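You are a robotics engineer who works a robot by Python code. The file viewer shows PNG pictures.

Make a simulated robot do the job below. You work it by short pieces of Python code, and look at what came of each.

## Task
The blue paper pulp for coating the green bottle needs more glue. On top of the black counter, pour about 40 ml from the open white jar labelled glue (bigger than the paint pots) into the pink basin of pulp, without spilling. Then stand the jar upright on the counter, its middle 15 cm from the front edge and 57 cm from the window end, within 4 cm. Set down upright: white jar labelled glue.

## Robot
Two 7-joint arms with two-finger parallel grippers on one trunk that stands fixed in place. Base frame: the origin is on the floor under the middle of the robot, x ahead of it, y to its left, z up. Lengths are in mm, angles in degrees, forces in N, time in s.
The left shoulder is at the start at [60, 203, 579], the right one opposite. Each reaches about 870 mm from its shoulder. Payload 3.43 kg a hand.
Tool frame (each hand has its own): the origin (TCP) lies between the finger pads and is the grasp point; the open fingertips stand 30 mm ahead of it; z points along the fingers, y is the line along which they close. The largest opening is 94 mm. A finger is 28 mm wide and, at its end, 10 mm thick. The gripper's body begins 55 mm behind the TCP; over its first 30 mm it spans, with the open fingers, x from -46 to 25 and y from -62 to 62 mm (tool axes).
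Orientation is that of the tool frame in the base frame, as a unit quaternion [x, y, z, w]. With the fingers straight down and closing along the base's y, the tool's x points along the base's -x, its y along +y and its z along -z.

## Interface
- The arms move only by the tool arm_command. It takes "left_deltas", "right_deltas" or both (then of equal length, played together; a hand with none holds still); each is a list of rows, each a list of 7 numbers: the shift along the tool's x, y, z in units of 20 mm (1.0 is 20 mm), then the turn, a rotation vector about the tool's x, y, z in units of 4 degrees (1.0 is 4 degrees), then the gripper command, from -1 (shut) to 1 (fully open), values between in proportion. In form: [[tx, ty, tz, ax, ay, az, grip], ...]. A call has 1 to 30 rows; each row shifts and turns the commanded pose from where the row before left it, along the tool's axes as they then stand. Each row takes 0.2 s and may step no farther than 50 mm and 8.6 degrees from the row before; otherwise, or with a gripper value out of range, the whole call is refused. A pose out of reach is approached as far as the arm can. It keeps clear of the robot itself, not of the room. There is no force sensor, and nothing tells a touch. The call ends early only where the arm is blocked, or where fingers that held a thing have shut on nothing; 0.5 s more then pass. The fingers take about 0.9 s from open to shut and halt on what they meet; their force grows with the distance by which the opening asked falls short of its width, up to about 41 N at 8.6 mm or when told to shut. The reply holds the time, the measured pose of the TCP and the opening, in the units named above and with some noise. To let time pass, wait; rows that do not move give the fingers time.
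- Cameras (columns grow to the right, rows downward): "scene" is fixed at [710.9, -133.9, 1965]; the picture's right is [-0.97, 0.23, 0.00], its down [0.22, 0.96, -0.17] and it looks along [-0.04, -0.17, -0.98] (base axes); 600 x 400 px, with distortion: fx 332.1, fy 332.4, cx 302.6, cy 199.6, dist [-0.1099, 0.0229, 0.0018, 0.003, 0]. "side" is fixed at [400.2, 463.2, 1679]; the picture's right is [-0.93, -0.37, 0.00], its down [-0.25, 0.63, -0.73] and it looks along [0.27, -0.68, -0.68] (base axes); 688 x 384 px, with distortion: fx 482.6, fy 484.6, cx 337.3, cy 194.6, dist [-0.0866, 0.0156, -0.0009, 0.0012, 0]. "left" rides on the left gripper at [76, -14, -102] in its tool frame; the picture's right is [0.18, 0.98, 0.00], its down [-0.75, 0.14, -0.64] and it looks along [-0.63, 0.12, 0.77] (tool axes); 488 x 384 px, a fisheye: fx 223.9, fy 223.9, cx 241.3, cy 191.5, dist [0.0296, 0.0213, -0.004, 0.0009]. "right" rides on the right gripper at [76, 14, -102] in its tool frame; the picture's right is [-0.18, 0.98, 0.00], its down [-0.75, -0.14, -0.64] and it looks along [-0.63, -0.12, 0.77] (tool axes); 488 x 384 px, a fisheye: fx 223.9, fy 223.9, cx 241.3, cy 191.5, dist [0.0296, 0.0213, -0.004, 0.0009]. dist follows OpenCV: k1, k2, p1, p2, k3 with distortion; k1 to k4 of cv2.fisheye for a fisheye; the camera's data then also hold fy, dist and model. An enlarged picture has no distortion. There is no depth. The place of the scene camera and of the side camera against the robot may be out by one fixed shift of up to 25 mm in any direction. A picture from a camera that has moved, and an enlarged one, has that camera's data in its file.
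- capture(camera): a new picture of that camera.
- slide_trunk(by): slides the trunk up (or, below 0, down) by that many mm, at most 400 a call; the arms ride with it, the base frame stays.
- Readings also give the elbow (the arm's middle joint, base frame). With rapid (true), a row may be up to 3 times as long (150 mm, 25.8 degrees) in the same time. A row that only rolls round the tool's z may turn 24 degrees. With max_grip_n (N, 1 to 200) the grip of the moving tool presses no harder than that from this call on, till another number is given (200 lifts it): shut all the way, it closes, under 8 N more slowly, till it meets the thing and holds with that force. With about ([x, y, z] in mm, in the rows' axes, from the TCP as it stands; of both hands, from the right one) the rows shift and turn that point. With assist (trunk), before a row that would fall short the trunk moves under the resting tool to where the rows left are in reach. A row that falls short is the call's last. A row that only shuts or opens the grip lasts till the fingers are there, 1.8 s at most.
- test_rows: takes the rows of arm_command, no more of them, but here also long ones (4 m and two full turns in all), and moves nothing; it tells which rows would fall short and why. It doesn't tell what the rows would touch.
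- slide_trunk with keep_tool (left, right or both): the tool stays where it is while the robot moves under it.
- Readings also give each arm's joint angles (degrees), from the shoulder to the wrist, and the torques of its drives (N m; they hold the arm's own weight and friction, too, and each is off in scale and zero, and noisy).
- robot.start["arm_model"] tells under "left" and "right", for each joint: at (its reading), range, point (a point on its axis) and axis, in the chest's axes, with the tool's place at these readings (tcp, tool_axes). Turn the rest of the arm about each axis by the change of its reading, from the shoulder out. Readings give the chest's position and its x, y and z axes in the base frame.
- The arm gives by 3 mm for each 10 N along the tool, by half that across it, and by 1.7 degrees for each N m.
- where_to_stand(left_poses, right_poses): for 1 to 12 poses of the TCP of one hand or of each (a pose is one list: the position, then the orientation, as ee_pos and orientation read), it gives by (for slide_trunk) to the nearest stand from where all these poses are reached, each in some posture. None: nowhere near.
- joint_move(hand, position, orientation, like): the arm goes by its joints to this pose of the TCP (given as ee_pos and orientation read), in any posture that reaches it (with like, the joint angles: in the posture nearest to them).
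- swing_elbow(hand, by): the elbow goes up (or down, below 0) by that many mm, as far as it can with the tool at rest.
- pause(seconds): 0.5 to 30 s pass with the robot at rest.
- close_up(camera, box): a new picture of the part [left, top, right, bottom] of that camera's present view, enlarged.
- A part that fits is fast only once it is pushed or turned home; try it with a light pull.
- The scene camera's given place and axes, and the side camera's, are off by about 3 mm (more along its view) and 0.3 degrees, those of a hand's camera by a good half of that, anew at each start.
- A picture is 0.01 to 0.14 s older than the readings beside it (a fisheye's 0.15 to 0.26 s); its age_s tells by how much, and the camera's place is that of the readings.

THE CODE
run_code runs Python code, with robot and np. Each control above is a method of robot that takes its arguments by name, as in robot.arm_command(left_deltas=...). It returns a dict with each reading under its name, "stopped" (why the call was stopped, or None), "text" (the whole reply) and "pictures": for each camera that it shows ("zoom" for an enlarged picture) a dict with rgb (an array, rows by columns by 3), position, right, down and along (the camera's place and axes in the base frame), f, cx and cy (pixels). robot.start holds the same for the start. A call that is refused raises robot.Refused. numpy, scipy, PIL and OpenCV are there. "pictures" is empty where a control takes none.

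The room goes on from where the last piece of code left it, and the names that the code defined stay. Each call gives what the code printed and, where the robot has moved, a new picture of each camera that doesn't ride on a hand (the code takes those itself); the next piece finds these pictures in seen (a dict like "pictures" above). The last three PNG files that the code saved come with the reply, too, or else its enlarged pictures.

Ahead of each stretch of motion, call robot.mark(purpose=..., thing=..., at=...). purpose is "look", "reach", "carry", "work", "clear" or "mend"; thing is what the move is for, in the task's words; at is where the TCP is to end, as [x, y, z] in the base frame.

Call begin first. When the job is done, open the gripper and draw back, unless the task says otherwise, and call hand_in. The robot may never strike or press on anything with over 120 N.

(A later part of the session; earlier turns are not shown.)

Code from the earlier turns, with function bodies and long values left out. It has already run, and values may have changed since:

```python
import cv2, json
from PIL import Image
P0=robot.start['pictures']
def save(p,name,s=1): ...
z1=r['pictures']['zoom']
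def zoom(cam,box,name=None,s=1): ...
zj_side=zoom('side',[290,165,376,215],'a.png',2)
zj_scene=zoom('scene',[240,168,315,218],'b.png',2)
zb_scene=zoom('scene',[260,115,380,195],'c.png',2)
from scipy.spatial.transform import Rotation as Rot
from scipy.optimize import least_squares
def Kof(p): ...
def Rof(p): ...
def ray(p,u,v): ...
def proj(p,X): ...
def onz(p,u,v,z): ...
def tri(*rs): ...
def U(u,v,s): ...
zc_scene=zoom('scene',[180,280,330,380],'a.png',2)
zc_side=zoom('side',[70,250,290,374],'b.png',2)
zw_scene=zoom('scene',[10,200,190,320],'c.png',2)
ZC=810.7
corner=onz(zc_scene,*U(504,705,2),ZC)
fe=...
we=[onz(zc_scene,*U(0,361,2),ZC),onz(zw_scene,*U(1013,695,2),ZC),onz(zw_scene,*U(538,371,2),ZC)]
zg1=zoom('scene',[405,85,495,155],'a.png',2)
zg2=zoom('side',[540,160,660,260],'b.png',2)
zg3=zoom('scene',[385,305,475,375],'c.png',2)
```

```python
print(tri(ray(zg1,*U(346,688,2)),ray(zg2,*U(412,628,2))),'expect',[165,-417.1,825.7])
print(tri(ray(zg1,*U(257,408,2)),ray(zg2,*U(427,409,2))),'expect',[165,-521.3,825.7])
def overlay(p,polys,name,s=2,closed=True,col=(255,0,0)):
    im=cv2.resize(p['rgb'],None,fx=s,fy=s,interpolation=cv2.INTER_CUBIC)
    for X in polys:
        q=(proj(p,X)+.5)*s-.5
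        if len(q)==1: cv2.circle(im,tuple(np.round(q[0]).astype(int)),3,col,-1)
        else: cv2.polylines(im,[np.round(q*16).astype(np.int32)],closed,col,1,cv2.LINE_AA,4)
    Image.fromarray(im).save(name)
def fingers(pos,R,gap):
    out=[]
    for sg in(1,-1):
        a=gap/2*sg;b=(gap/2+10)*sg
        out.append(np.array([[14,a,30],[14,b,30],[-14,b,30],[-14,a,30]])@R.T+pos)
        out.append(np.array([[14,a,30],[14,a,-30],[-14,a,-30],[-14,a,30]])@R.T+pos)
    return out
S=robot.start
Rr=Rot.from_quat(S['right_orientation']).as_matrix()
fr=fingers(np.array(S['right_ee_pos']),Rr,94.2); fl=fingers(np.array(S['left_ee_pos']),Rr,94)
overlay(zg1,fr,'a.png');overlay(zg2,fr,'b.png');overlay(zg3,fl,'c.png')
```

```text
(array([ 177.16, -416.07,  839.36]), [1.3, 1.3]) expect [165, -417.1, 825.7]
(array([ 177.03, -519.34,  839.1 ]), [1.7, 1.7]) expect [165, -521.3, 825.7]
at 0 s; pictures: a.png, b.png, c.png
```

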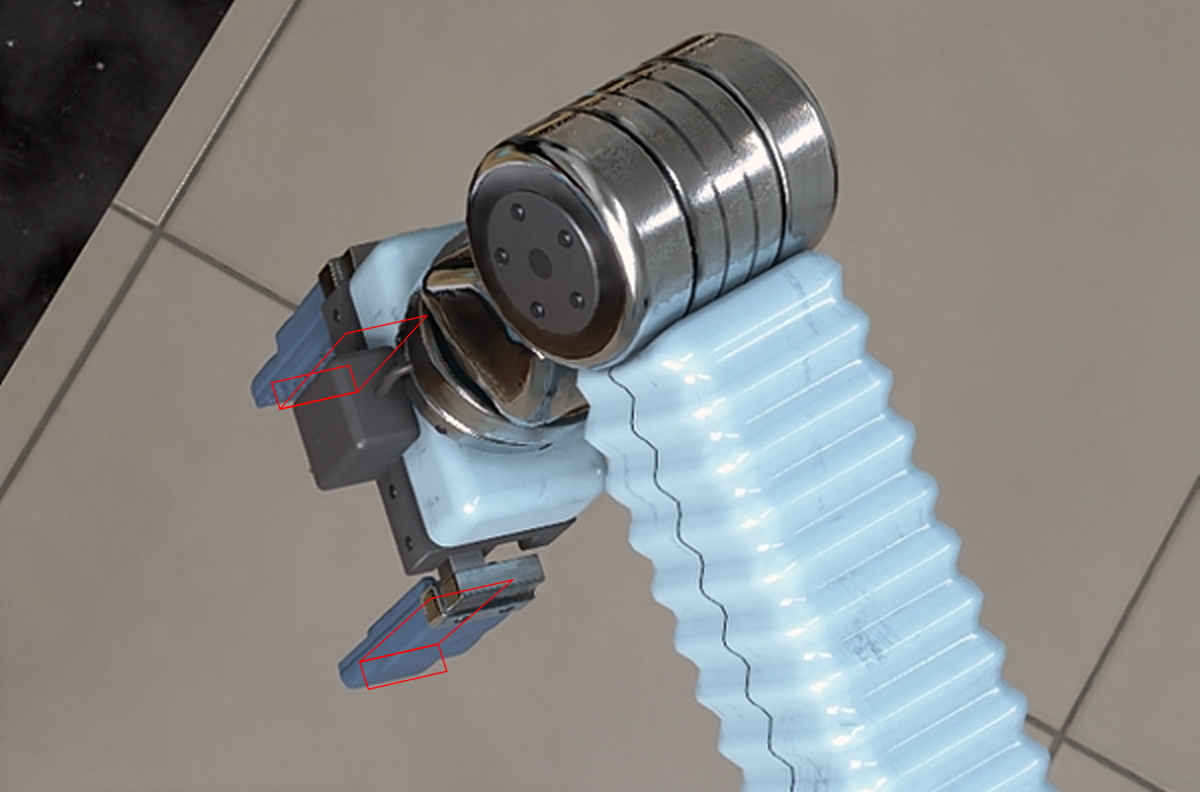

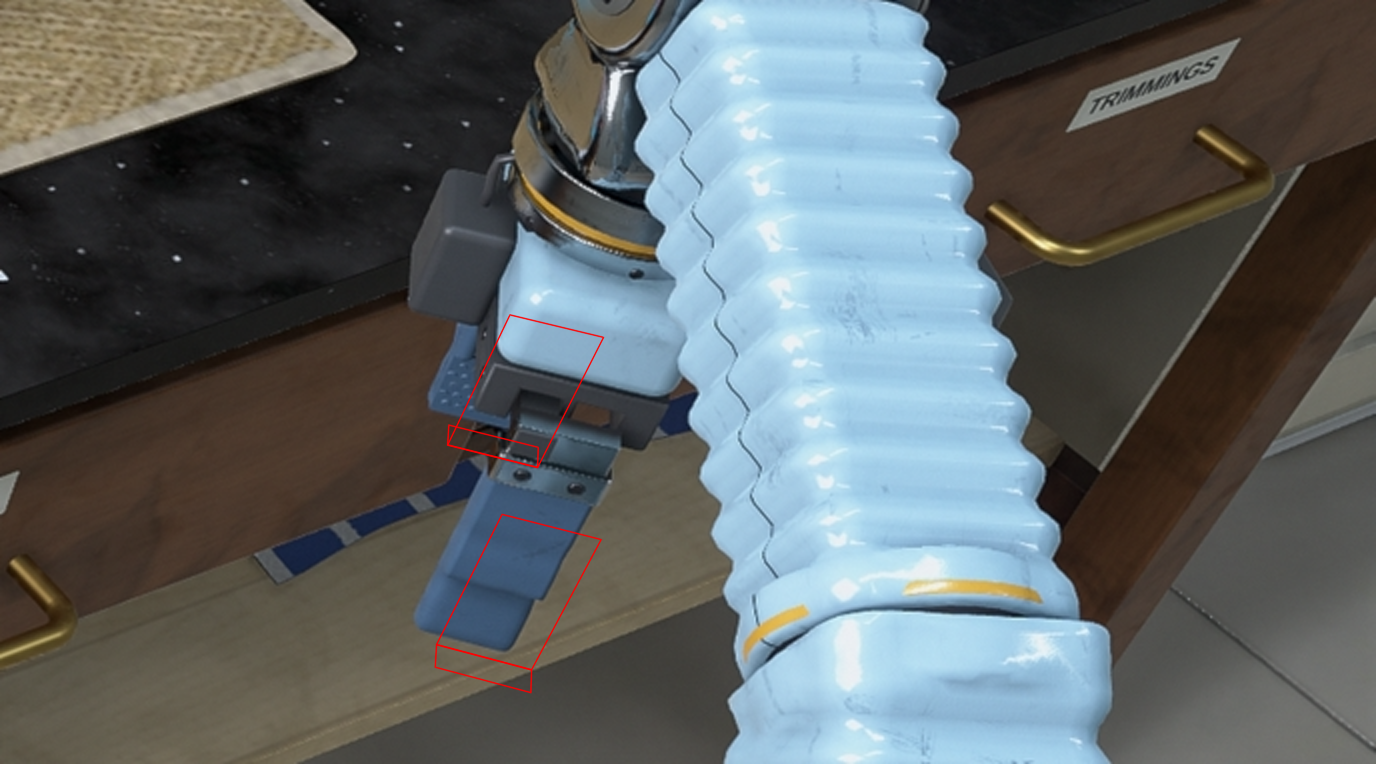

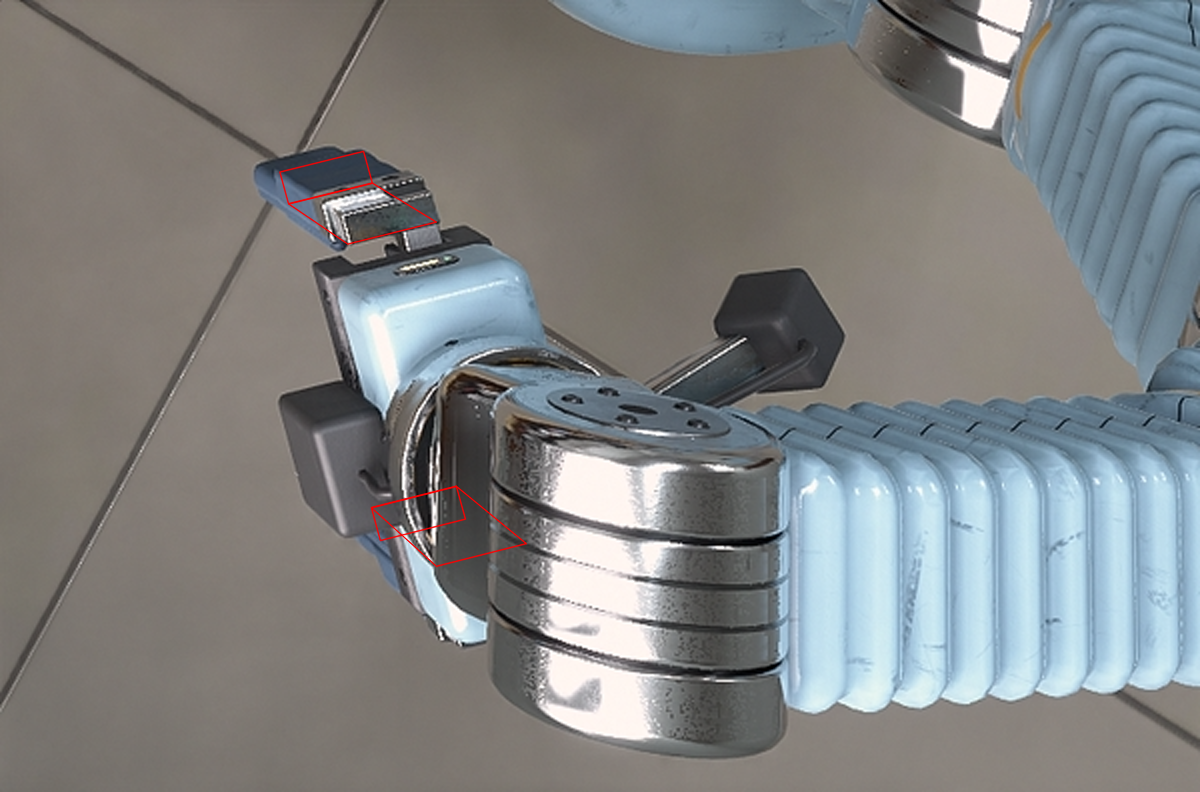

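```python
def zavg(cam,box,n=4):
    zs=[robot.close_up(camera=cam,box=box)['pictures']['zoom'] for _ in range(n)]
    z=dict(zs[0]); z['flt']=np.mean([q['rgb'].astype(float) for q in zs],0); z['rgb']=np.round(z['flt']).astype(np.uint8); return z
J1=zavg('scene',[253,177,301,209]); J2=zavg('side',[292,168,374,214])
def stretch(z,lo,hi):
    return np.clip((z.get('flt',z['rgb'].astype(float))-lo)/(hi-lo)*255,0,255).astype(np.uint8)
save(stretch(J1,150,255),'a.png',2.5); save(stretch(J2,120,255),'b.png',2.5)
print(J1['f'],J1['cx'],J1['cy'],J2['f'],J2['cx'],J2['cy'])
```

```text
4094.3 616.7 280.1 4022.4 379.9 220.9
at 0 s; pictures: a.png, b.png
```

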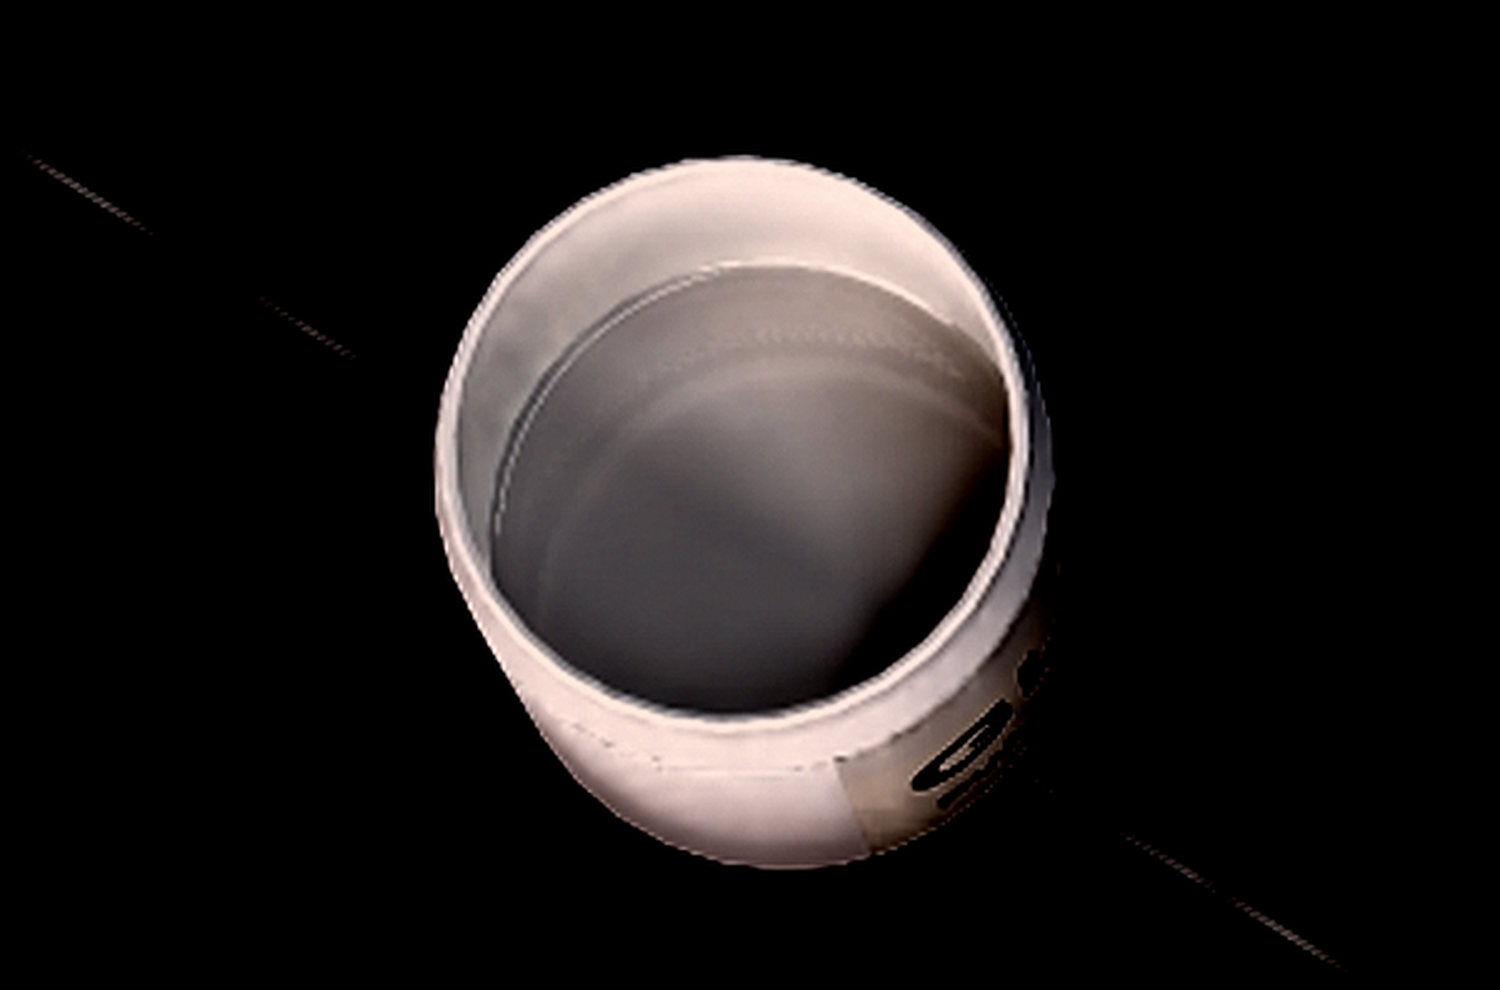

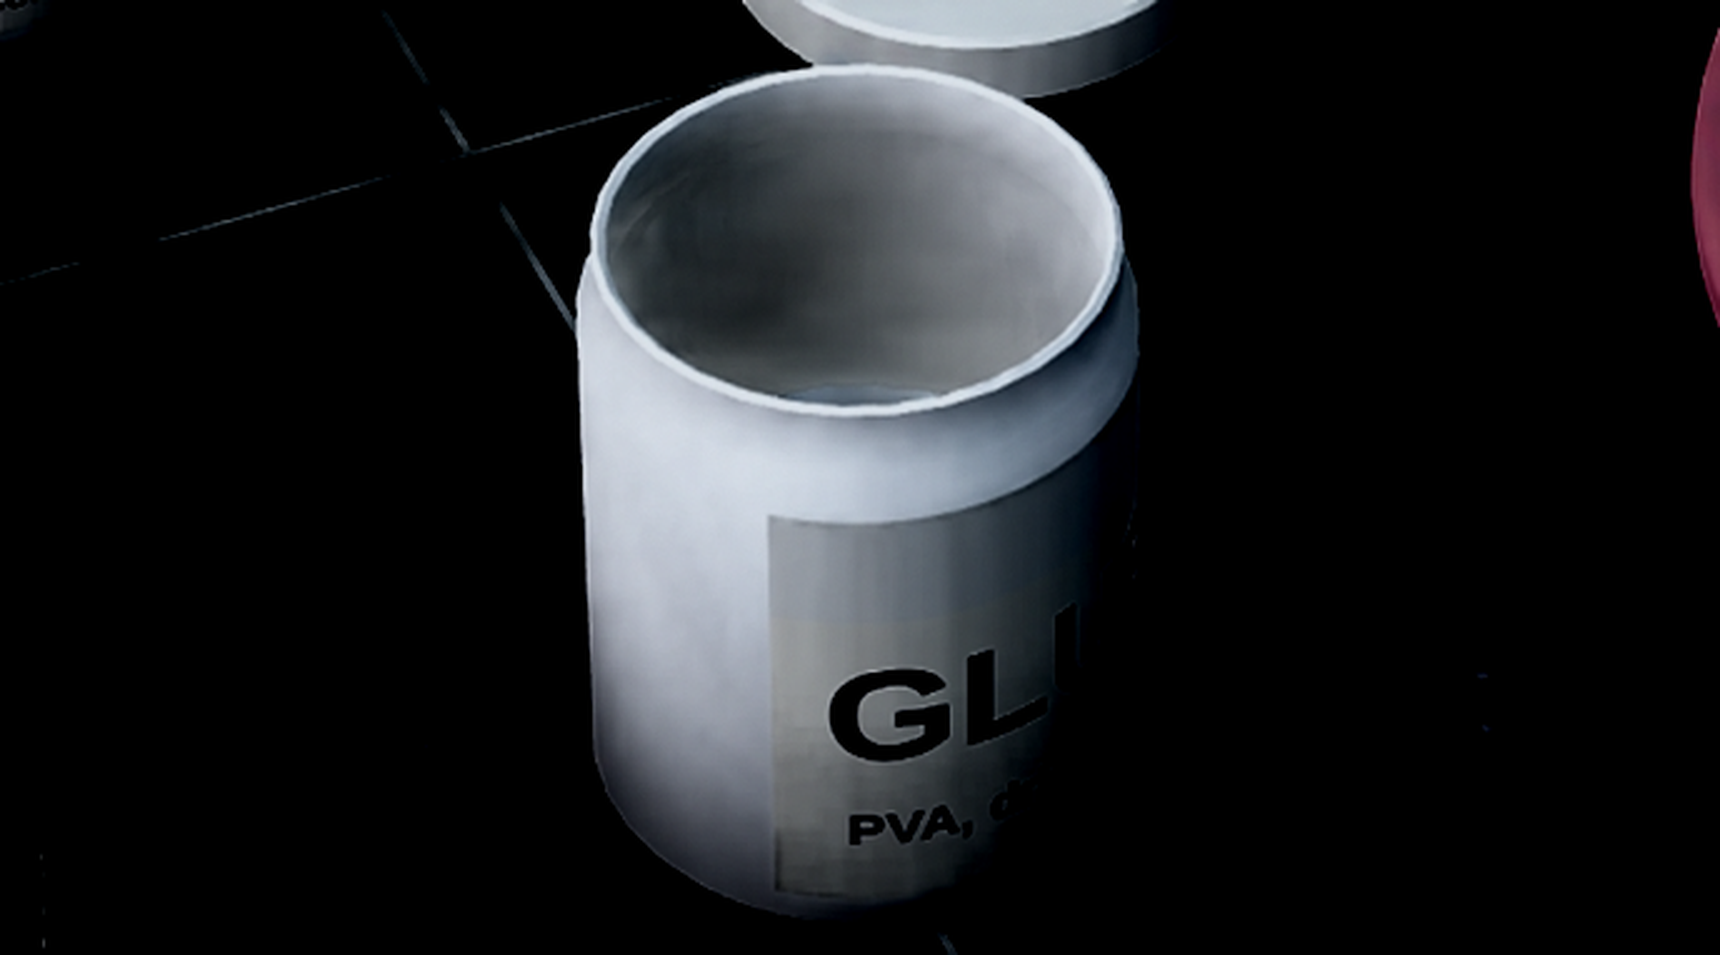

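```python
# mutual correction of the two fixed cameras near the jar
gs=[]
for a,b in [((401,159),(146,175)),((366,594),(414,580)),((402,580),(427,553)),((1144,542),(867,209)),((1148,581),(892,241)),((1072,520),(809,218))]:
    r1=ray(zj_side,*U(*a,2));r2=ray(zj_scene,*U(*b,2)); n=np.cross(r1[1],r2[1]); n/=np.linalg.norm(n)
    gs.append(n*np.dot(r2[0]-r1[0],n))
g=np.mean(gs,0); print(g)
SH=np.array([12.,1.,12.])
def fix(p,cam):
    q=dict(p); q['position']=np.array(P0[cam]['position'],float)-SH+(g/2 if cam=='side' else -g/2); return q
j1=fix(J1,'scene'); j2=fix(J2,'side')
ZT=ZC-SH[2]
def circ(c,r,n=90,R=np.eye(3)):
    t=np.linspace(0,2*np.pi,n,endpoint=False); return np.c_[r*np.cos(t),r*np.sin(t),0*t]@R.T+np.array(c,float)
from scipy.ndimage import map_coordinates
def contour(z,thr,seed):
    gch=z['flt'].mean(2); big=cv2.resize(gch,None,fx=4,fy=4,interpolation=cv2.INTER_LINEAR)
    m=(big>thr).astype(np.uint8); m=cv2.morphologyEx(m,cv2.MORPH_OPEN,cv2.getStructuringElement(cv2.MORPH_ELLIPSE,(41,41)))
    cs,_=cv2.findContours(m,cv2.RETR_EXTERNAL,cv2.CHAIN_APPROX_NONE)
    c=[c for c in cs if cv2.pointPolygonTest(c,(seed[0]*4,seed[1]*4),False)>0][0][:,0]
    return (c+.5)/4-.5
c1=contour(J1,150,(300,200)); c2=contour(J2,120,(280,200))
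s1=c1[(c1[:,1]<140)&(c1[:,0]<375)][::10]
s2=c2[(c2[:,1]<95)&(c2[:,1]>40)&(c2[:,0]<452)][::10]
in2=[U(*p,2.5) for p in [(860,74),(860,405),(607,243),(1108,235),(700,372),(1000,376)]]
in1=[U(*p,2.5) for p in [(457,440),(1009,440),(730,716),(560,660),(900,659),(540,244)]]
def res(x):
    r=[np.linalg.norm(onz(j1,*p,x[2])[:2]-x[:2])-x[3] for p in s1]+[np.linalg.norm(onz(j2,*p,x[2])[:2]-x[:2])-x[3] for p in s2]
    r+=[4*(np.linalg.norm(onz(j1,*p,x[2])[:2]-x[:2])-x[4]) for p in in1]+[4*(np.linalg.norm(onz(j2,*p,x[2])[:2]-x[:2])-x[4]) for p in in2]
    return r
o=least_squares(res,[733,-365,881,30,29],loss='soft_l1',f_scale=.3); print(o.x,np.std(o.fun),o.fun[-12:]/4)
JC=o.x[:2].copy(); ZR=o.x[2]; print('height',ZR-ZT)
# silhouette -> radius profile (largest r whose circle stays within the silhouette)
poly=c2.astype(np.float32)
prof=[]
for h in list(np.arange(0,8,1))+list(np.arange(10,64,10))+list(np.arange(64,84,1)):
    rr=[]
    for side in(0,1):
        lo,hi=20,40
        for _ in range(14):
            r=(lo+hi)/2;q=proj(j2,circ([*JC,ZT+h],r,120)); q=q[(q[:,0]<300) if side==0 else (q[:,0]>390)]
            if all(cv2.pointPolygonTest(poly,(float(a),float(b)),False)>=0 for a,b in q): lo=r
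            else: hi=r
        rr.append(round(lo,2))
    prof.append((h,*rr))
print(np.array(prof))
liq1=[U(*p,2.5) for p in [(492,540),(503,455),(545,372),(620,305),(700,270),(780,265),(860,280),(940,322)]]
liq2=[U(*p,2.5) for p in [(860,385),(800,392),(920,391)]]
for h in range(26,44,2):
    print(h,np.array([np.linalg.norm(onz(j1,*p,ZT+h)[:2]-JC) for p in liq1]),np.array([np.linalg.norm(onz(j2,*p,ZT+h)[:2]-JC) for p in liq2]))
```

```text
[ 2.23  1.07 -0.18]
[ 732.76 -365.35  882.25   31.62   29.68] 0.29226354009631544 [-0.18 -0.28 -0.15 -0.02 -0.16  0.56  0.06  0.04 -0.12  0.08  0.37  0.22]
height 83.55280045297127
[[ 0.   31.34 20.  ]
 [ 1.   32.13 20.  ]
 [ 2.   32.83 20.  ]
 [ 3.   33.28 20.  ]
 [ 4.   33.28 20.  ]
 [ 5.   33.3  20.  ]
 [ 6.   33.3  20.  ]
 [ 7.   33.28 20.  ]
 [10.   33.35 20.  ]
 [20.   33.43 20.  ]
 [30.   33.55 20.99]
 [40.   33.61 28.46]
 [50.   33.62 28.22]
 [60.   33.71 29.7 ]
 [64.   33.62 29.46]
 [65.   33.62 31.32]
 [66.   33.63 31.7 ]
 [67.   33.69 28.9 ]
 [68.   33.73 31.51]
 [69.   33.7  29.04]
 [70.   33.79 27.92]
 [71.   33.69 28.5 ]
 [72.   33.74 28.37]
 [73.   33.6  29.44]
 [74.   33.38 28.78]
 [75.   32.96 28.82]
 [76.   32.71 28.95]
 [77.   32.51 29.09]
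 [78.   32.24 29.27]
 [79.   32.15 29.6 ]
 [80.   31.94 30.15]
 [81.   31.82 30.47]
 [82.   31.78 31.03]
 [83.   31.73 31.42]]
26 [31.59 32.2  32.65 32.67 32.7  32.11 31.79 31.5 ] [37.58 37.08 37.18]
28 [31.38 31.88 32.24 32.21 32.24 31.67 31.41 31.22] [35.36 34.91 35.02]
30 [31.17 31.56 31.83 31.75 31.77 31.23 31.04 30.95] [33.14 32.74 32.86]
32 [30.97 31.25 31.42 31.28 31.3  30.8  30.67 30.69] [30.93 30.58 30.7 ]
34 [30.77 30.93 31.01 30.82 30.83 30.36 30.3  30.42] [28.71 28.43 28.56]
36 [30.58 30.62 30.61 30.36 30.37 29.93 29.93 30.17] [26.49 26.28 26.43]
38 [30.39 30.32 30.2  29.9  29.9  29.5  29.57 29.91] [24.27 24.16 24.31]
40 [30.2  30.02 29.8  29.44 29.43 29.06 29.21 29.66] [22.05 22.04 22.21]
42 [30.02 29.72 29.4  28.98 28.97 28.63 28.85 29.42] [19.84 19.95 20.14]
at 0 s; pictures: none, as the robot has not moved
```

```python
bs=fix(zb_scene,'scene'); bd=fix(z1,'side')
pa=[U(*p,2) for p in [(590,108),(863,380),(590,643),(317,400),(400,183),(790,193),(790,562),(400,570)]]
pb=[(460,63),(607,165),(315,160),(460,261),(360,94),(570,100)]
def res(x): return [np.linalg.norm(onz(bs,*p,x[2])[:2]-x[:2])-x[3] for p in pa]+[np.linalg.norm(onz(bd,*p,x[2])[:2]-x[:2])-x[3] for p in pb]
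o=least_squares(res,[590,-480,870,90]); print(o.x,o.fun); BC=o.x[:2].copy(); ZB=o.x[2]; RB=o.x[3]
BT=tri(ray(bs,*U(240,343,2)),ray(bd,309,62)); BB=tri(ray(bs,*U(565,438,2)),ray(bd,438,215)); print('brush',BT,BB)
print('pulp',tri(ray(bs,*U(620,208,2)),ray(bd,527,141)))
cor=corner-SH-g/2; eu=np.array([-1,-1,0])/2**.5; ev=np.array([1,-1,0])/2**.5
TG=cor+570*eu+150*ev; print('target',TG,'jar uv',(np.r_[JC,ZT]-cor)@eu,(np.r_[JC,ZT]-cor)@ev)
sc=fix(P0['scene'],'scene'); sd=fix(P0['side'],'side')
print('steel bowl',tri(ray(sc,*U(628,622,2.5)),ray(sd,*U(645,537,2.5))),onz(sc,*U(692,622,2.5),855))
print('red brush',onz(sc,*U(765,594,2.5),ZT),onz(sc,*U(690,738,2.5),ZT))
print('lid',onz(sc,*U(643,396,2.5),ZT+12))
# retained volume against tilt
def rin(h): return np.interp(h,[0,72,78,83.5],[31.3,31.3,30,29.6])
def vol(theta,d,hb=3.):
    # liquid: -x*sin(th)+h*cos(th) <= d ; x toward the lip
    th=np.radians(theta); h=np.linspace(hb,83.5,800); r=rin(h)
    x0=np.clip((h*np.cos(th)-d)/max(np.sin(th),1e-6)/r,-1,1)
    A=r*r*(np.arccos(x0)-x0*np.sqrt(1-x0*x0)); return A.mean()*(83.5-hb)/1000
def keep(theta,head=0,hb=3.): th=np.radians(theta); return vol(theta,83.5*np.cos(th)-29.6*np.sin(th)+head,hb)
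for t in range(54,84,2): print(t,[round(keep(t,h),1) for h in(0,1,2,3,5)])
print(vol(0,31.6))
overlay(bs,[circ([*BC,ZB],RB)],'a.png');overlay(bd,[circ([*BC,ZB],RB),circ([*JC,ZR],31.6),circ([*JC,ZT+3],33.3),circ(TG,33)],'b.png')
```

```text
[ 560.61 -469.93  864.6    97.37] [-0.46 -3.02  0.58 -0.22 -0.79 -1.66 -0.72  1.31  4.61 -1.32  0.34  3.15 -5.87  4.05]
brush (array([ 679.11, -499.46,  888.79]), [0.1, 0.1]) (array([ 570.07, -462.69,  814.84]), [0.4, 0.4])
pulp (array([ 530.86, -537.54,  834.1 ]), [2.1, 2.1])
target [ 687.18 -323.92  798.79] jar uv 567.0708053977306 211.52868842542784
steel bowl (array([ 855.5 , -202.23,  866.36]), [0.3, 0.3]) [ 774.49 -184.21  855.  ]
red brush [ 671.42 -201.42  798.7 ] [815.3 -34.7 798.7]
lid [ 777.68 -515.33  810.7 ]
54 [np.float64(122.0), np.float64(127.1), np.float64(132.1), np.float64(137.1), np.float64(146.9)]
56 [np.float64(113.0), np.float64(118.1), np.float64(123.2), np.float64(128.4), np.float64(138.6)]
58 [np.float64(104.0), np.float64(109.0), np.float64(114.2), np.float64(119.3), np.float64(129.7)]
60 [np.float64(95.1), np.float64(100.1), np.float64(105.2), np.float64(110.3), np.float64(120.6)]
62 [np.float64(86.4), np.float64(91.3), np.float64(96.3), np.float64(101.4), np.float64(111.6)]
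64 [np.float64(78.0), np.float64(82.8), np.float64(87.7), np.float64(92.7), np.float64(102.8)]
66 [np.float64(69.9), np.float64(74.5), np.float64(79.3), np.float64(84.2), np.float64(94.1)]
68 [np.float64(62.1), np.float64(66.6), np.float64(71.2), np.float64(76.0), np.float64(85.7)]
70 [np.float64(54.6), np.float64(58.9), np.float64(63.4), np.float64(68.1), np.float64(77.5)]
72 [np.float64(47.4), np.float64(51.6), np.float64(56.0), np.float64(60.4), np.float64(69.7)]
74 [np.float64(40.6), np.float64(44.6), np.float64(48.8), np.float64(53.1), np.float64(62.1)]
76 [np.float64(34.2), np.float64(38.0), np.float64(42.0), np.float64(46.2), np.float64(54.8)]
78 [np.float64(28.1), np.float64(31.7), np.float64(35.6), np.float64(39.5), np.float64(47.9)]
80 [np.float64(22.4), np.float64(25.8), np.float64(29.5), np.float64(33.3), np.float64(41.3)]
82 [np.float64(17.2), np.float64(20.3), np.float64(23.7), np.float64(27.3), np.float64(35.0)]
87.95545532894508
at 0 s; pictures: a.png, b.png
```

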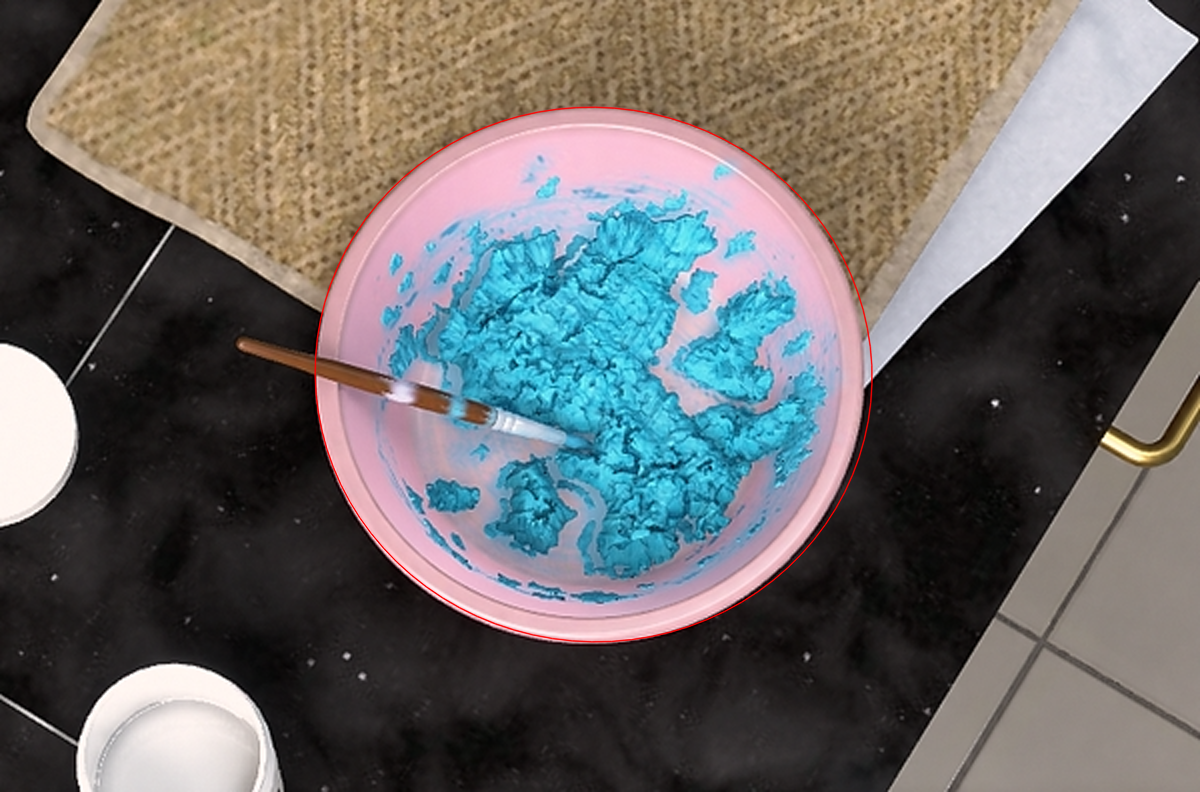

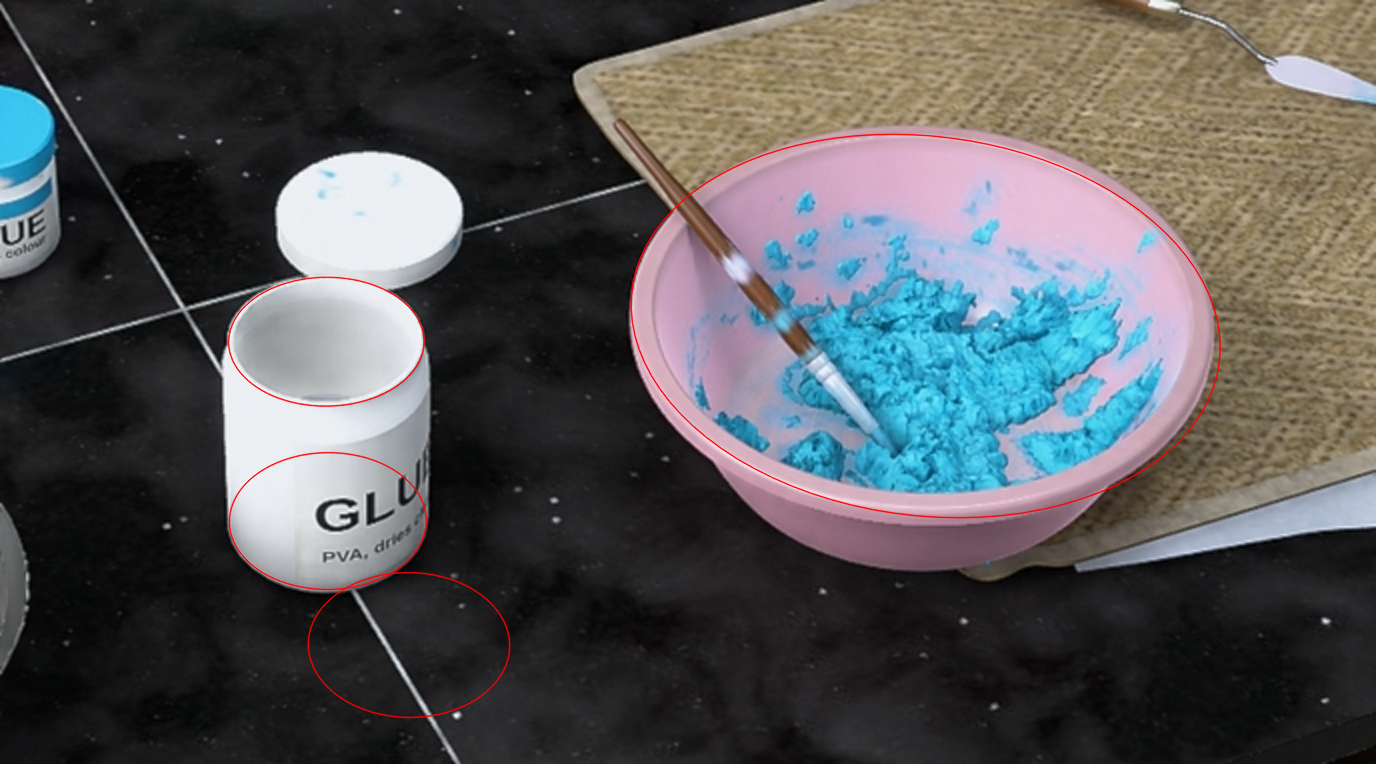

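```python
BC=np.array([562.,-470.])
AM=S['arm_model']['right']; Q0=np.array(AM['at']); RNG=np.array(AM['range'])
CH=np.array(S['chest position']); CA=np.array(S['chest axes']).T
AX=np.array(AM['axis']);AX/=np.linalg.norm(AX,axis=1)[:,None];PT=np.array(AM['point'])
def rod(a,t):
    K=np.array([[0,-a[2],a[1]],[a[2],0,-a[0]],[-a[1],a[0],0]]); return np.eye(3)+np.sin(t)*K+(1-np.cos(t))*K@K
def fk(q,dz=0):
    R=CA.copy();t=CH+[0,0,dz];pts=[];axs=[]
    for i in range(7):
        pts.append(R@PT[i]+t);axs.append(R@AX[i])
        Ri=rod(AX[i],np.radians(q[i]-Q0[i])); t=t+R@(PT[i]-Ri@PT[i]); R=R@Ri
    return R@np.array(AM['tcp'])+t,R@np.array(AM['tool_axes']).T,np.array(pts),np.array(axs)
def ik(p,R,q,dz=0,it=100,null=0.0):
    q=np.array(q,float)
    for k in range(it):
        pp,RR,pts,axs=fk(q,dz)
        e=np.r_[(p-pp)/300,Rot.from_matrix(R@RR.T).as_rotvec()]
        if np.linalg.norm(e)<2e-4 and (null==0 or k>60): break
        J=np.r_[np.cross(axs,pp-pts).T/300,axs.T]
        Ji=J.T@np.linalg.inv(J@J.T+1e-3*np.eye(6)); dq=Ji@e
        if null and k<60:
            u=(q-RNG.mean(1))/(np.ptp(RNG,axis=1)/2); dq+=(np.eye(7)-Ji@J)@(-null*u**5)
        dq*=min(1,.3/np.abs(dq).max()); q=np.clip(q+np.degrees(dq),RNG[:,0],RNG[:,1])
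    return q,np.linalg.norm(e)
def grasp_R(yaw,pitch,up=1):
    y,p=np.radians([yaw,pitch]); a=np.array([np.cos(y),np.sin(y),0]); Z=np.array([0,0,1.])
    z=a*np.cos(p)-Z*np.sin(p); x=up*(a*np.sin(p)+Z*np.cos(p)); return np.c_[x,np.cross(z,x),z]
def dirv(a): return np.array([np.cos(np.radians(a)),np.sin(np.radians(a)),0])
Zv=np.array([0,0,1.])
def pour_pose(yaw,pitch,phi,tilt,lip,hg=42):
    d=dirv(yaw+phi); T=rod(np.cross(Zv,d),np.radians(tilt))
    return np.array(lip)-T@(31.6*d+(83.5-hg)*Zv),T@grasp_R(yaw,pitch)
print(fk(Q0)[0])
rs=np.random.RandomState(0)
for dz in(0,110):
  for yaw in(-10,-30,-45):
    for pitch in(20,30):
        sols=[]
        for s in([40,20,0,50,60,50,120],[40,20,0,50,-60,50,-120],[40,20,0,50,120,-50,50],[40,20,0,50,-120,-50,-50]):
            q,e=ik(np.r_[JC,ZT+42],grasp_R(yaw,pitch),s,dz,null=.5)
            if e<1e-3: print(dz,yaw,pitch,q.round(),fk(q,dz)[2][3].round())
```

```text
[ 149.46 -474.58  855.96]
0 -10 20 [-38.  45. -87.  63.  72.  35. 135.] [ 275. -172.  846.]
0 -10 20 [  33.   32.   58.   63.  -82.   40. -143.] [ 242. -376.  815.]
0 -10 20 [ 36.  36.  69.  63.  91. -45.  37.] [ 250. -388.  799.]
0 -10 20 [ -38.   48.  -93.   63. -101.  -39.  -46.] [ 283. -162.  838.]
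0 -10 30 [-30.  49. -93.  49.  66.  52. 150.] [ 301. -188.  824.]
0 -10 30 [  27.   38.   65.   49.  -79.   58. -157.] [ 276. -360.  797.]
0 -10 30 [ 29.  41.  73.  49.  93. -61.  24.] [ 282. -366.  786.]
0 -10 30 [ -30.   51.  -97.   49. -108.  -55.  -31.] [ 307. -183.  818.]
0 -30 20 [ -38.   64. -112.   59.   70.   40.  167.] [ 319. -111.  786.]
0 -30 20 [   0.   28.   11.   59.  -79.   45. -121.] [ 254. -295.  848.]
0 -30 20 [ 15.  32.  39.  59.  85. -54.  60.] [ 264. -328.  827.]
0 -30 20 [ -39.   62. -109.   59. -114.  -38.  -11.] [ 313. -113.  794.]
0 -30 30 [   6.   35.   28.   44.  -75.   60. -137.] [ 285. -298.  822.]
0 -30 30 [ 14.  39.  51.  44.  88. -67.  44.] [ 295. -316.  804.]
0 -30 30 [ -31.   60. -109.   44. -119.  -55.   -2.] [ 326. -155.  792.]
0 -45 20 [ -13.   36.   -7.   48.  -76.   57. -114.] [ 288. -247.  833.]
0 -45 20 [  1.  38.  24.  48.  84. -66.  66.] [ 296. -281.  817.]
0 -45 20 [ -33.   69. -119.   48. -127.  -48.   17.] [ 340. -116.  759.]
0 -45 30 [  -8.   45.    5.   27.  -69.   69. -132.] [ 323. -240.  797.]
0 -45 30 [ -1.  47.  36.  27.  85. -75.  49.] [ 329. -254.  787.]
0 -45 30 [ -23.   62. -116.   27. -128.  -66.   23.] [ 345. -182.  771.]
110 -10 20 [-27.  30. -49.  82.  81.   7. 100.] [ 245. -240.  977.]
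110 -10 20 [   5.   23.   -0.   82.  -87.   11. -111.] [ 229. -320.  965.]
110 -10 20 [ 23.  25.  25.  82.  85. -19.  69.] [ 227. -356.  948.]
110 -10 20 [-34.  36. -63.  82. -89. -15. -82.] [ 256. -207.  972.]
110 -10 30 [-37.  48. -83.  73.  74.  35. 130.] [ 289. -163.  943.]
110 -10 30 [  36.   34.   55.   73.  -82.   40. -138.] [ 246. -391.  910.]
110 -10 30 [ 41.  38.  65.  73.  91. -45.  42.] [ 252. -406.  891.]
110 -10 30 [-37.  52. -89.  73. -99. -39. -52.] [ 299. -149.  931.]
110 -30 20 [-43.  65. -98.  79.  80.  22. 149.] [309. -82. 894.]
110 -30 20 [-11.  28. -14.  79. -92.  31. -91.] [ 252. -275.  966.]
110 -30 20 [ 13.  29.  22.  79.  76. -43.  86.] [ 254. -329.  944.]
110 -30 20 [ -43.   63.  -96.   79. -102.  -21.  -31.] [306. -85. 899.]
110 -30 30 [ -38.   68. -106.   70.   74.   40.  162.] [328. -93. 875.]
110 -30 30 [   5.   30.   12.   70.  -78.   43. -115.] [ 262. -310.  947.]
110 -30 30 [ 21.  34.  39.  70.  88. -53.  66.] [ 269. -347.  922.]
110 -30 30 [ -39.   66. -103.   70. -110.  -38.  -17.] [323. -96. 884.]
110 -45 20 [-13.  35. -13.  70.  92. -49.  90.] [ 281. -253.  948.]
110 -45 20 [-17.  35. -20.  70. -84.  46. -90.] [ 280. -240.  951.]
110 -45 20 [  3.  35.  15.  70.  79. -59.  89.] [ 285. -296.  932.]
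110 -45 20 [ -39.   79. -113.   70. -119.  -33.    9.] [340. -59. 828.]
110 -45 30 [  -7.   36.   -3.   61.  -75.   55. -106.] [ 289. -266.  938.]
110 -45 30 [  8.  38.  26.  61.  88. -65.  75.] [ 296. -306.  917.]
110 -45 30 [ -35.   74. -113.   61. -122.  -47.   11.] [346. -88. 843.]
at 0 s; pictures: none, as the robot has not moved
```

```python
YAW,PITCH,PHI,HG=-30,30,-90,47
RG=grasp_R(YAW,PITCH); PG=np.r_[JC,ZT+HG]; PRE=PG-90*RG[:,2]
def pose_of(r): return np.array(r['right_ee_pos']),Rot.from_quat(r['right_orientation']).as_matrix()
def rows_of(start,poses,grip):
    p,R=start;rows=[]
    gs=grip if hasattr(grip,'__len__') else [grip]*len(poses)
    for (p2,R2),gr in zip(poses,gs):
        rows.append([*map(float,R.T@(p2-p)/20),*map(float,np.degrees(Rot.from_matrix(R.T@R2).as_rotvec())/4),float(gr)]);p,R=p2,R2
    return rows
def ease(n,a=.25):
    t=np.linspace(0,1,2001); v=np.minimum(1,np.minimum(t,1-t)/a); v=np.sin(v*np.pi/2); s=np.cumsum(v); s/=s[-1]
    return np.interp(np.arange(1,n+1)/n,t,s)
def bez(P,s):
    P=[np.array(p,float) for p in P]
    while len(P)>1: P=[a*(1-s)+b*s for a,b in zip(P,P[1:])]
    return P[0]
def swtw(R0,R1,s,s2=None):
    ax=np.cross(R0[:,2],R1[:,2]);an=np.arctan2(np.linalg.norm(ax),R0[:,2]@R1[:,2]);ax/=np.linalg.norm(ax)
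    M=(rod(ax,an)@R0).T@R1; tw=np.arctan2(M[1,0],M[0,0])
    return rod(ax,an*s)@R0@rod(Zv,tw*(s if s2 is None else s2))
st=pose_of(S)
reach=[(bez([st[0],[260,-400,930],[500,-260,960],PRE],s),swtw(st[1],RG,s)) for s in ease(26,.2)]
LIP=np.array([548,-485,920.])
p_up,_=pour_pose(YAW,PITCH,PHI,0,LIP+[0,0,55],HG)
appr=[(PRE+(PG-PRE)*s,RG) for s in ease(7)]
carry=[(bez([PG,PG+[0,0,110],p_up+[60,50,20],p_up],s),RG) for s in ease(12)]
tilt=[pour_pose(YAW,PITCH,PHI,t,LIP+[0,0,55*max(0,1-t/60)],HG) for t in np.arange(6,86,6)]
body=np.array([[x,y,z] for x in(-46,25) for y in(-62,0,62) for z in(-55,-85,-120)]+[[x,y,30] for x in(-14,14) for y in(-57,57)]+[[96,14,-102]])
q=Q0
for name,path in(('reach',reach),('appr',appr),('carry',carry),('tilt',tilt)):
    for i,(p,R) in enumerate(path):
        q,e=ik(p,R,q); B=body@R.T+p; near=np.linalg.norm(B[:,:2]-BC,axis=1)<115
        if i%2==1: print(name,i,p.round(),q.round(),round(e,3),'elbow',fk(q)[2][3].round(),'low',B[:,2].min().round(),'over basin',B[near,2].min().round() if near.any() else None)
rw=rows_of(st,reach,1); print(np.linalg.norm(np.array(rw)[:,:3],axis=1).max()*20,np.linalg.norm(np.array(rw)[:,3:6],axis=1).max()*4)
print(robot.test_rows(right_deltas=rw)['text'])
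print(robot.test_rows(right_deltas=rows_of(st,reach[1::2]+appr[-1:]+carry[2::3]+tilt[1::2],1))['text'])
```

```text
reach 1 [ 160. -468.  862.] [ 87. -27.  16.  77.   2. 109. -75.] 0.0 elbow [  63. -196.  923.] low 830.0 over basin None
reach 3 [ 186. -451.  876.] [ 83. -28.  18.  76.   4. 108. -79.] 0.0 elbow [  55. -188.  923.] low 841.0 over basin None
reach 5 [ 224. -428.  892.] [ 79. -29.  22.  75.   5. 106. -84.] 0.0 elbow [  46. -180.  922.] low 852.0 over basin None
reach 7 [ 267. -404.  906.] [ 76. -30.  28.  73.   6. 102. -88.] 0.0 elbow [  42. -178.  922.] low 861.0 over basin None
reach 9 [ 313. -380.  917.] [ 74. -29.  37.  72.   4.  97. -92.] 0.0 elbow [  43. -181.  922.] low 867.0 over basin None
reach 11 [ 362. -358.  924.] [ 75. -27.  47.  70.   1.  91. -97.] 0.0 elbow [  51. -187.  923.] low 871.0 over basin None
reach 13 [ 413. -338.  929.] [  79.  -24.   60.   68.   -4.   85. -103.] 0.0 elbow [  67. -195.  923.] low 872.0 over basin None
reach 15 [ 465. -323.  930.] [  88.  -22.   75.   66.   -9.   79. -110.] 0.0 elbow [  91. -200.  922.] low 872.0 over basin None
reach 17 [ 516. -313.  926.] [ 101.  -23.   89.   63.  -11.   72. -120.] 0.0 elbow [ 121. -196.  918.] low 872.0 over basin None
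reach 19 [ 567. -309.  919.] [ 113.  -26.   98.   61.  -10.   64. -131.] 0.0 elbow [ 152. -188.  910.] low 870.0 over basin 889.0
reach 21 [ 616. -313.  908.] [ 122.  -29.  106.   59.  -10.   56. -143.] 0.0 elbow [ 184. -183.  900.] low 868.0 over basin 868.0
reach 23 [ 652. -322.  896.] [ 129.  -32.  109.   58.   -9.   49. -153.] 0.001 elbow [ 208. -180.  889.] low 865.0 over basin 942.0
reach 25 [ 665. -326.  891.] [ 129.  -37.  101.   57.    3.   46. -163.] 0.021 elbow [ 222. -161.  880.] low 864.0 over basin None
appr 1 [ 681. -336.  880.] [ 129.  -43.   92.   55.   20.   47. -171.] 0.154 elbow [ 237. -137.  866.] low 853.0 over basin 929.0
appr 3 [ 705. -349.  864.] [ 129.  -45.   93.   53.   24.   46. -172.] 0.357 elbow [ 243. -128.  861.] low 837.0 over basin 852.0
appr 5 [ 728. -363.  849.] [ 129.  -46.   96.   51.   25.   45. -172.] 0.535 elbow [ 245. -123.  858.] low 822.0 over basin 852.0
carry 1 [ 730. -367.  875.] [ 129.  -45.   94.   48.   26.   49. -172.] 0.727 elbow [ 241. -129.  862.] low 848.0 over basin 863.0
carry 3 [ 708. -376.  917.] [ 129.  -41.   95.   43.   23.   55. -172.] 0.789 elbow [ 230. -148.  873.] low 890.0 over basin 905.0
carry 5 [ 671. -393.  941.] [ 129.  -36.   97.   43.   17.   57. -172.] 0.68 elbow [ 216. -171.  884.] low 914.0 over basin 914.0
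carry 7 [ 626. -416.  948.] [ 129.  -30.  101.   47.    9.   55. -172.] 0.335 elbow [ 198. -197.  894.] low 921.0 over basin 921.0
carry 9 [ 582. -443.  944.] [ 129.  -20.  102.   57.   -6.   50. -172.] 0.0 elbow [ 166. -242.  904.] low 916.0 over basin 916.0
carry 11 [ 564. -458.  938.] [ 122.  -16.   98.   62.  -10.   48. -172.] 0.0 elbow [ 144. -252.  909.] low 911.0 over basin 911.0
tilt 1 [ 567. -452.  935.] [ 120.  -14.   98.   64.   -6.   46. -166.] 0.0 elbow [ 134. -265.  909.] low 896.0 over basin 896.0
tilt 3 [ 570. -447.  933.] [ 117.  -10.   98.   67.   -3.   43. -160.] 0.0 elbow [ 122. -279.  909.] low 885.0 over basin 885.0
tilt 5 [ 572. -444.  931.] [ 112.   -6.   96.   70.   -1.   38. -153.] 0.0 elbow [ 108. -298.  906.] low 876.0 over basin 876.0
tilt 7 [ 572. -443.  930.] [  94.   -3.   78.   74.    6.   33. -151.] 0.0 elbow [  96. -311.  904.] low 870.0 over basin 870.0
tilt 9 [ 572. -444.  929.] [  83.   -5.   63.   78.   27.   29. -159.] 0.0 elbow [  90. -305.  906.] low 866.0 over basin 866.0
tilt 11 [ 570. -446.  939.] [  78.   -5.   56.   80.   44.   27. -165.] 0.0 elbow [  87. -305.  907.] low 876.0 over basin 876.0
tilt 13 [ 568. -451.  948.] [  71.   -5.   48.   82.   62.   26. -172.] 0.002 elbow [  83. -307.  906.] low 885.0 over basin 885.0
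27.34458842754919 7.270121375761725
every row is in reach
every row is in reach
at 0 s; pictures: scene, side
```

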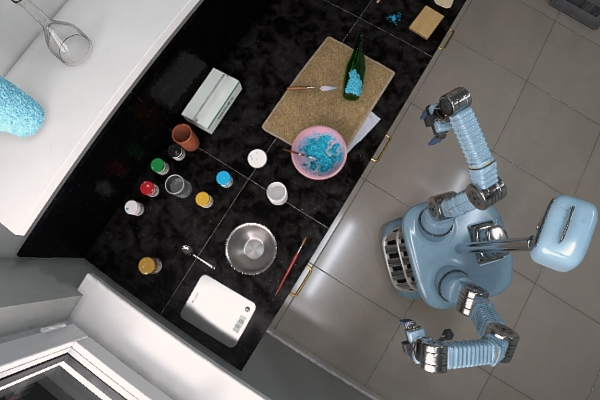

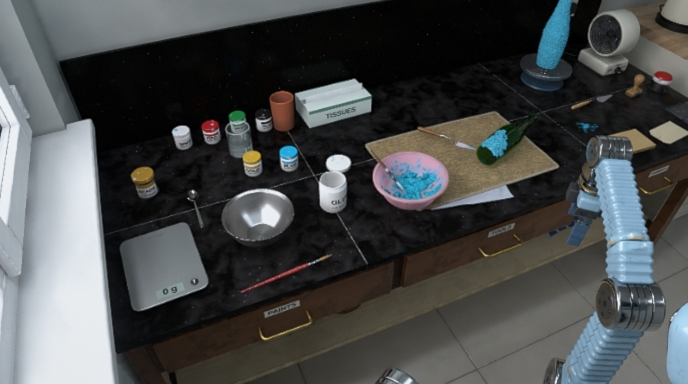

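```python
for seed in([10,30,30,58,-78,55,-135],[40,25,60,58,-70,50,-150]):
    qe,e=ik(PRE,RG,seed); print(qe.round(),e)
    for s in np.linspace(0,1,11):
        q=Q0+(qe-Q0)*s; p,R,pts,_=fk(q); B=body@R.T+p; near=np.linalg.norm(B[:,:2]-BC,axis=1)<115
        print(round(s,1),p.round(),R[:,2].round(2),'elbow',pts[3].round(),'low',B[:,2].min().round(),B[near,2].min().round() if near.any() else None)
```

```text
[   5.   24.   31.   57.  -76.   66. -131.] 1.3927744431840669e-05
0.0 [ 149. -475.  856.] [ 0.  0. -1.] elbow [  66. -199.  923.] low 826.0 None
0.1 [ 169. -507.  847.] [-0.04 -0.06 -1.  ] elbow [  54. -229.  922.] low 813.0 None
0.2 [ 200. -537.  838.] [-0.05 -0.15 -0.99] elbow [  50. -259.  919.] low 801.0 None
0.3 [ 243. -559.  832.] [-0.03 -0.24 -0.97] elbow [  55. -287.  913.] low 791.0 None
0.4 [ 297. -572.  828.] [ 0.01 -0.33 -0.94] elbow [  68. -311.  906.] low 785.0 None
0.5 [ 359. -572.  828.] [ 0.09 -0.42 -0.9 ] elbow [  87. -329.  898.] low 783.0 None
0.6 [ 426. -557.  833.] [ 0.2  -0.49 -0.85] elbow [ 112. -341.  890.] low 787.0 872.0
0.7 [ 494. -525.  841.] [ 0.33 -0.53 -0.78] elbow [ 141. -344.  883.] low 797.0 822.0
0.8 [ 560. -476.  854.] [ 0.47 -0.54 -0.7 ] elbow [ 171. -339.  875.] low 814.0 814.0
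0.9 [ 619. -409.  871.] [ 0.61 -0.5  -0.61] elbow [ 200. -325.  869.] low 836.0 836.0
1.0 [ 665. -326.  891.] [ 0.75 -0.43 -0.5 ] elbow [ 228. -302.  863.] low 864.0 None
[  14.   27.   50.   57.  -86.   72. -130.] 1.044600509479366e-05
0.0 [ 149. -475.  856.] [ 0.  0. -1.] elbow [  66. -199.  923.] low 826.0 None
0.1 [ 172. -506.  845.] [-0.06 -0.06 -1.  ] elbow [  57. -231.  922.] low 811.0 None
0.2 [ 206. -534.  835.] [-0.09 -0.15 -0.98] elbow [  56. -261.  918.] low 799.0 None
0.3 [ 251. -554.  829.] [-0.09 -0.25 -0.96] elbow [  62. -290.  912.] low 790.0 None
0.4 [ 307. -564.  826.] [-0.04 -0.35 -0.94] elbow [  76. -314.  904.] low 785.0 None
0.5 [ 369. -562.  826.] [ 0.04 -0.44 -0.89] elbow [  96. -334.  896.] low 784.0 None
0.6 [ 436. -545.  832.] [ 0.16 -0.51 -0.84] elbow [ 121. -346.  886.] low 789.0 809.0
0.7 [ 503. -513.  841.] [ 0.31 -0.55 -0.77] elbow [ 149. -352.  877.] low 800.0 818.0
0.8 [ 566. -465.  854.] [ 0.46 -0.55 -0.69] elbow [ 180. -349.  867.] low 816.0 816.0
0.9 [ 621. -402.  871.] [ 0.61 -0.51 -0.6 ] elbow [ 210. -339.  858.] low 838.0 838.0
1.0 [ 665. -326.  891.] [ 0.75 -0.43 -0.5 ] elbow [ 239. -320.  849.] low 864.0 None
at 0 s; pictures: none, as the robot has not moved
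```

```python
YAW=-35; PY=-45
RG=grasp_R(YAW,PITCH); PG=np.r_[JC,ZT+HG]; PRE=PG-90*RG[:,2]
reach=[(bez([st[0],[260,-410,940],[510,-225,975],PRE],s),swtw(st[1],RG,s)) for s in ease(24,.2)]
LIP=np.array([548,-485,925.])
p_up,R_up=pour_pose(PY,PITCH,PHI,0,LIP+[0,0,55],HG)
appr=[(PRE+(PG-PRE)*s,RG) for s in ease(7)]
carry=[(bez([PG,PG+[0,0,110],p_up+[60,50,20],p_up],s),grasp_R(YAW+(PY-YAW)*s,PITCH)) for s in ease(12)]
tilt=[pour_pose(PY,PITCH,PHI,t,LIP+[0,0,55*max(0,1-t/60)],HG) for t in np.arange(6,86,6)]
rw=rows_of(st,reach,1); print(np.linalg.norm(np.array(rw)[:,:3],axis=1).max()*20,np.linalg.norm(np.array(rw)[:,3:6],axis=1).max()*4)
t1=robot.test_rows(right_deltas=rw)['text']; t2=robot.test_rows(right_deltas=rows_of(st,reach[1::2]+appr[-1:]+carry[2::3]+tilt[1::2],1))['text']; print(t1,t2)
CMD=st
def show(r):
    p,R=pose_of(r); print('t',r['t'],'stopped',r['stopped'],'pos',p,'err',p-CMD[0],'rot err',np.degrees(Rot.from_matrix(R@CMD[1].T).as_rotvec()),'gap',r['right_finger_gap'],'q',r['right_joint angles'],'elbow',r['right_elbow'],'chest',r['chest position'])
def go(path,grip,**kw):
    global CMD,LAST
    r=robot.arm_command(right_deltas=rows_of(CMD,path,grip),**kw); CMD=path[-1]; LAST=r; show(r); return r
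if t1.startswith('every') and t2.startswith('every'):
    robot.mark(purpose='reach',thing='white jar labelled glue',at=[round(float(v)) for v in PG])
    r=go(reach,1); print(r['text'],list(r['pictures']))
    H1=robot.capture(camera='right')['pictures']['right']; save(H1,'a.png',2.5)
    overlay(H1,[circ([*JC,ZR],31.6),circ([*JC,ZT+3],33.3),circ([*BC,868],96)],'b.png',3)
```

```text
30.92520063115903 7.64982980584124
every row is in reach right hand would fall short: row 14, 15 (row 14: the arm is stretched; short by 19.0 mm and 1.0 degrees; another posture of the arm reaches the last pose; with assist the robot looks for a place from which the rows are in reach)
at 0 s; pictures: scene, side
```

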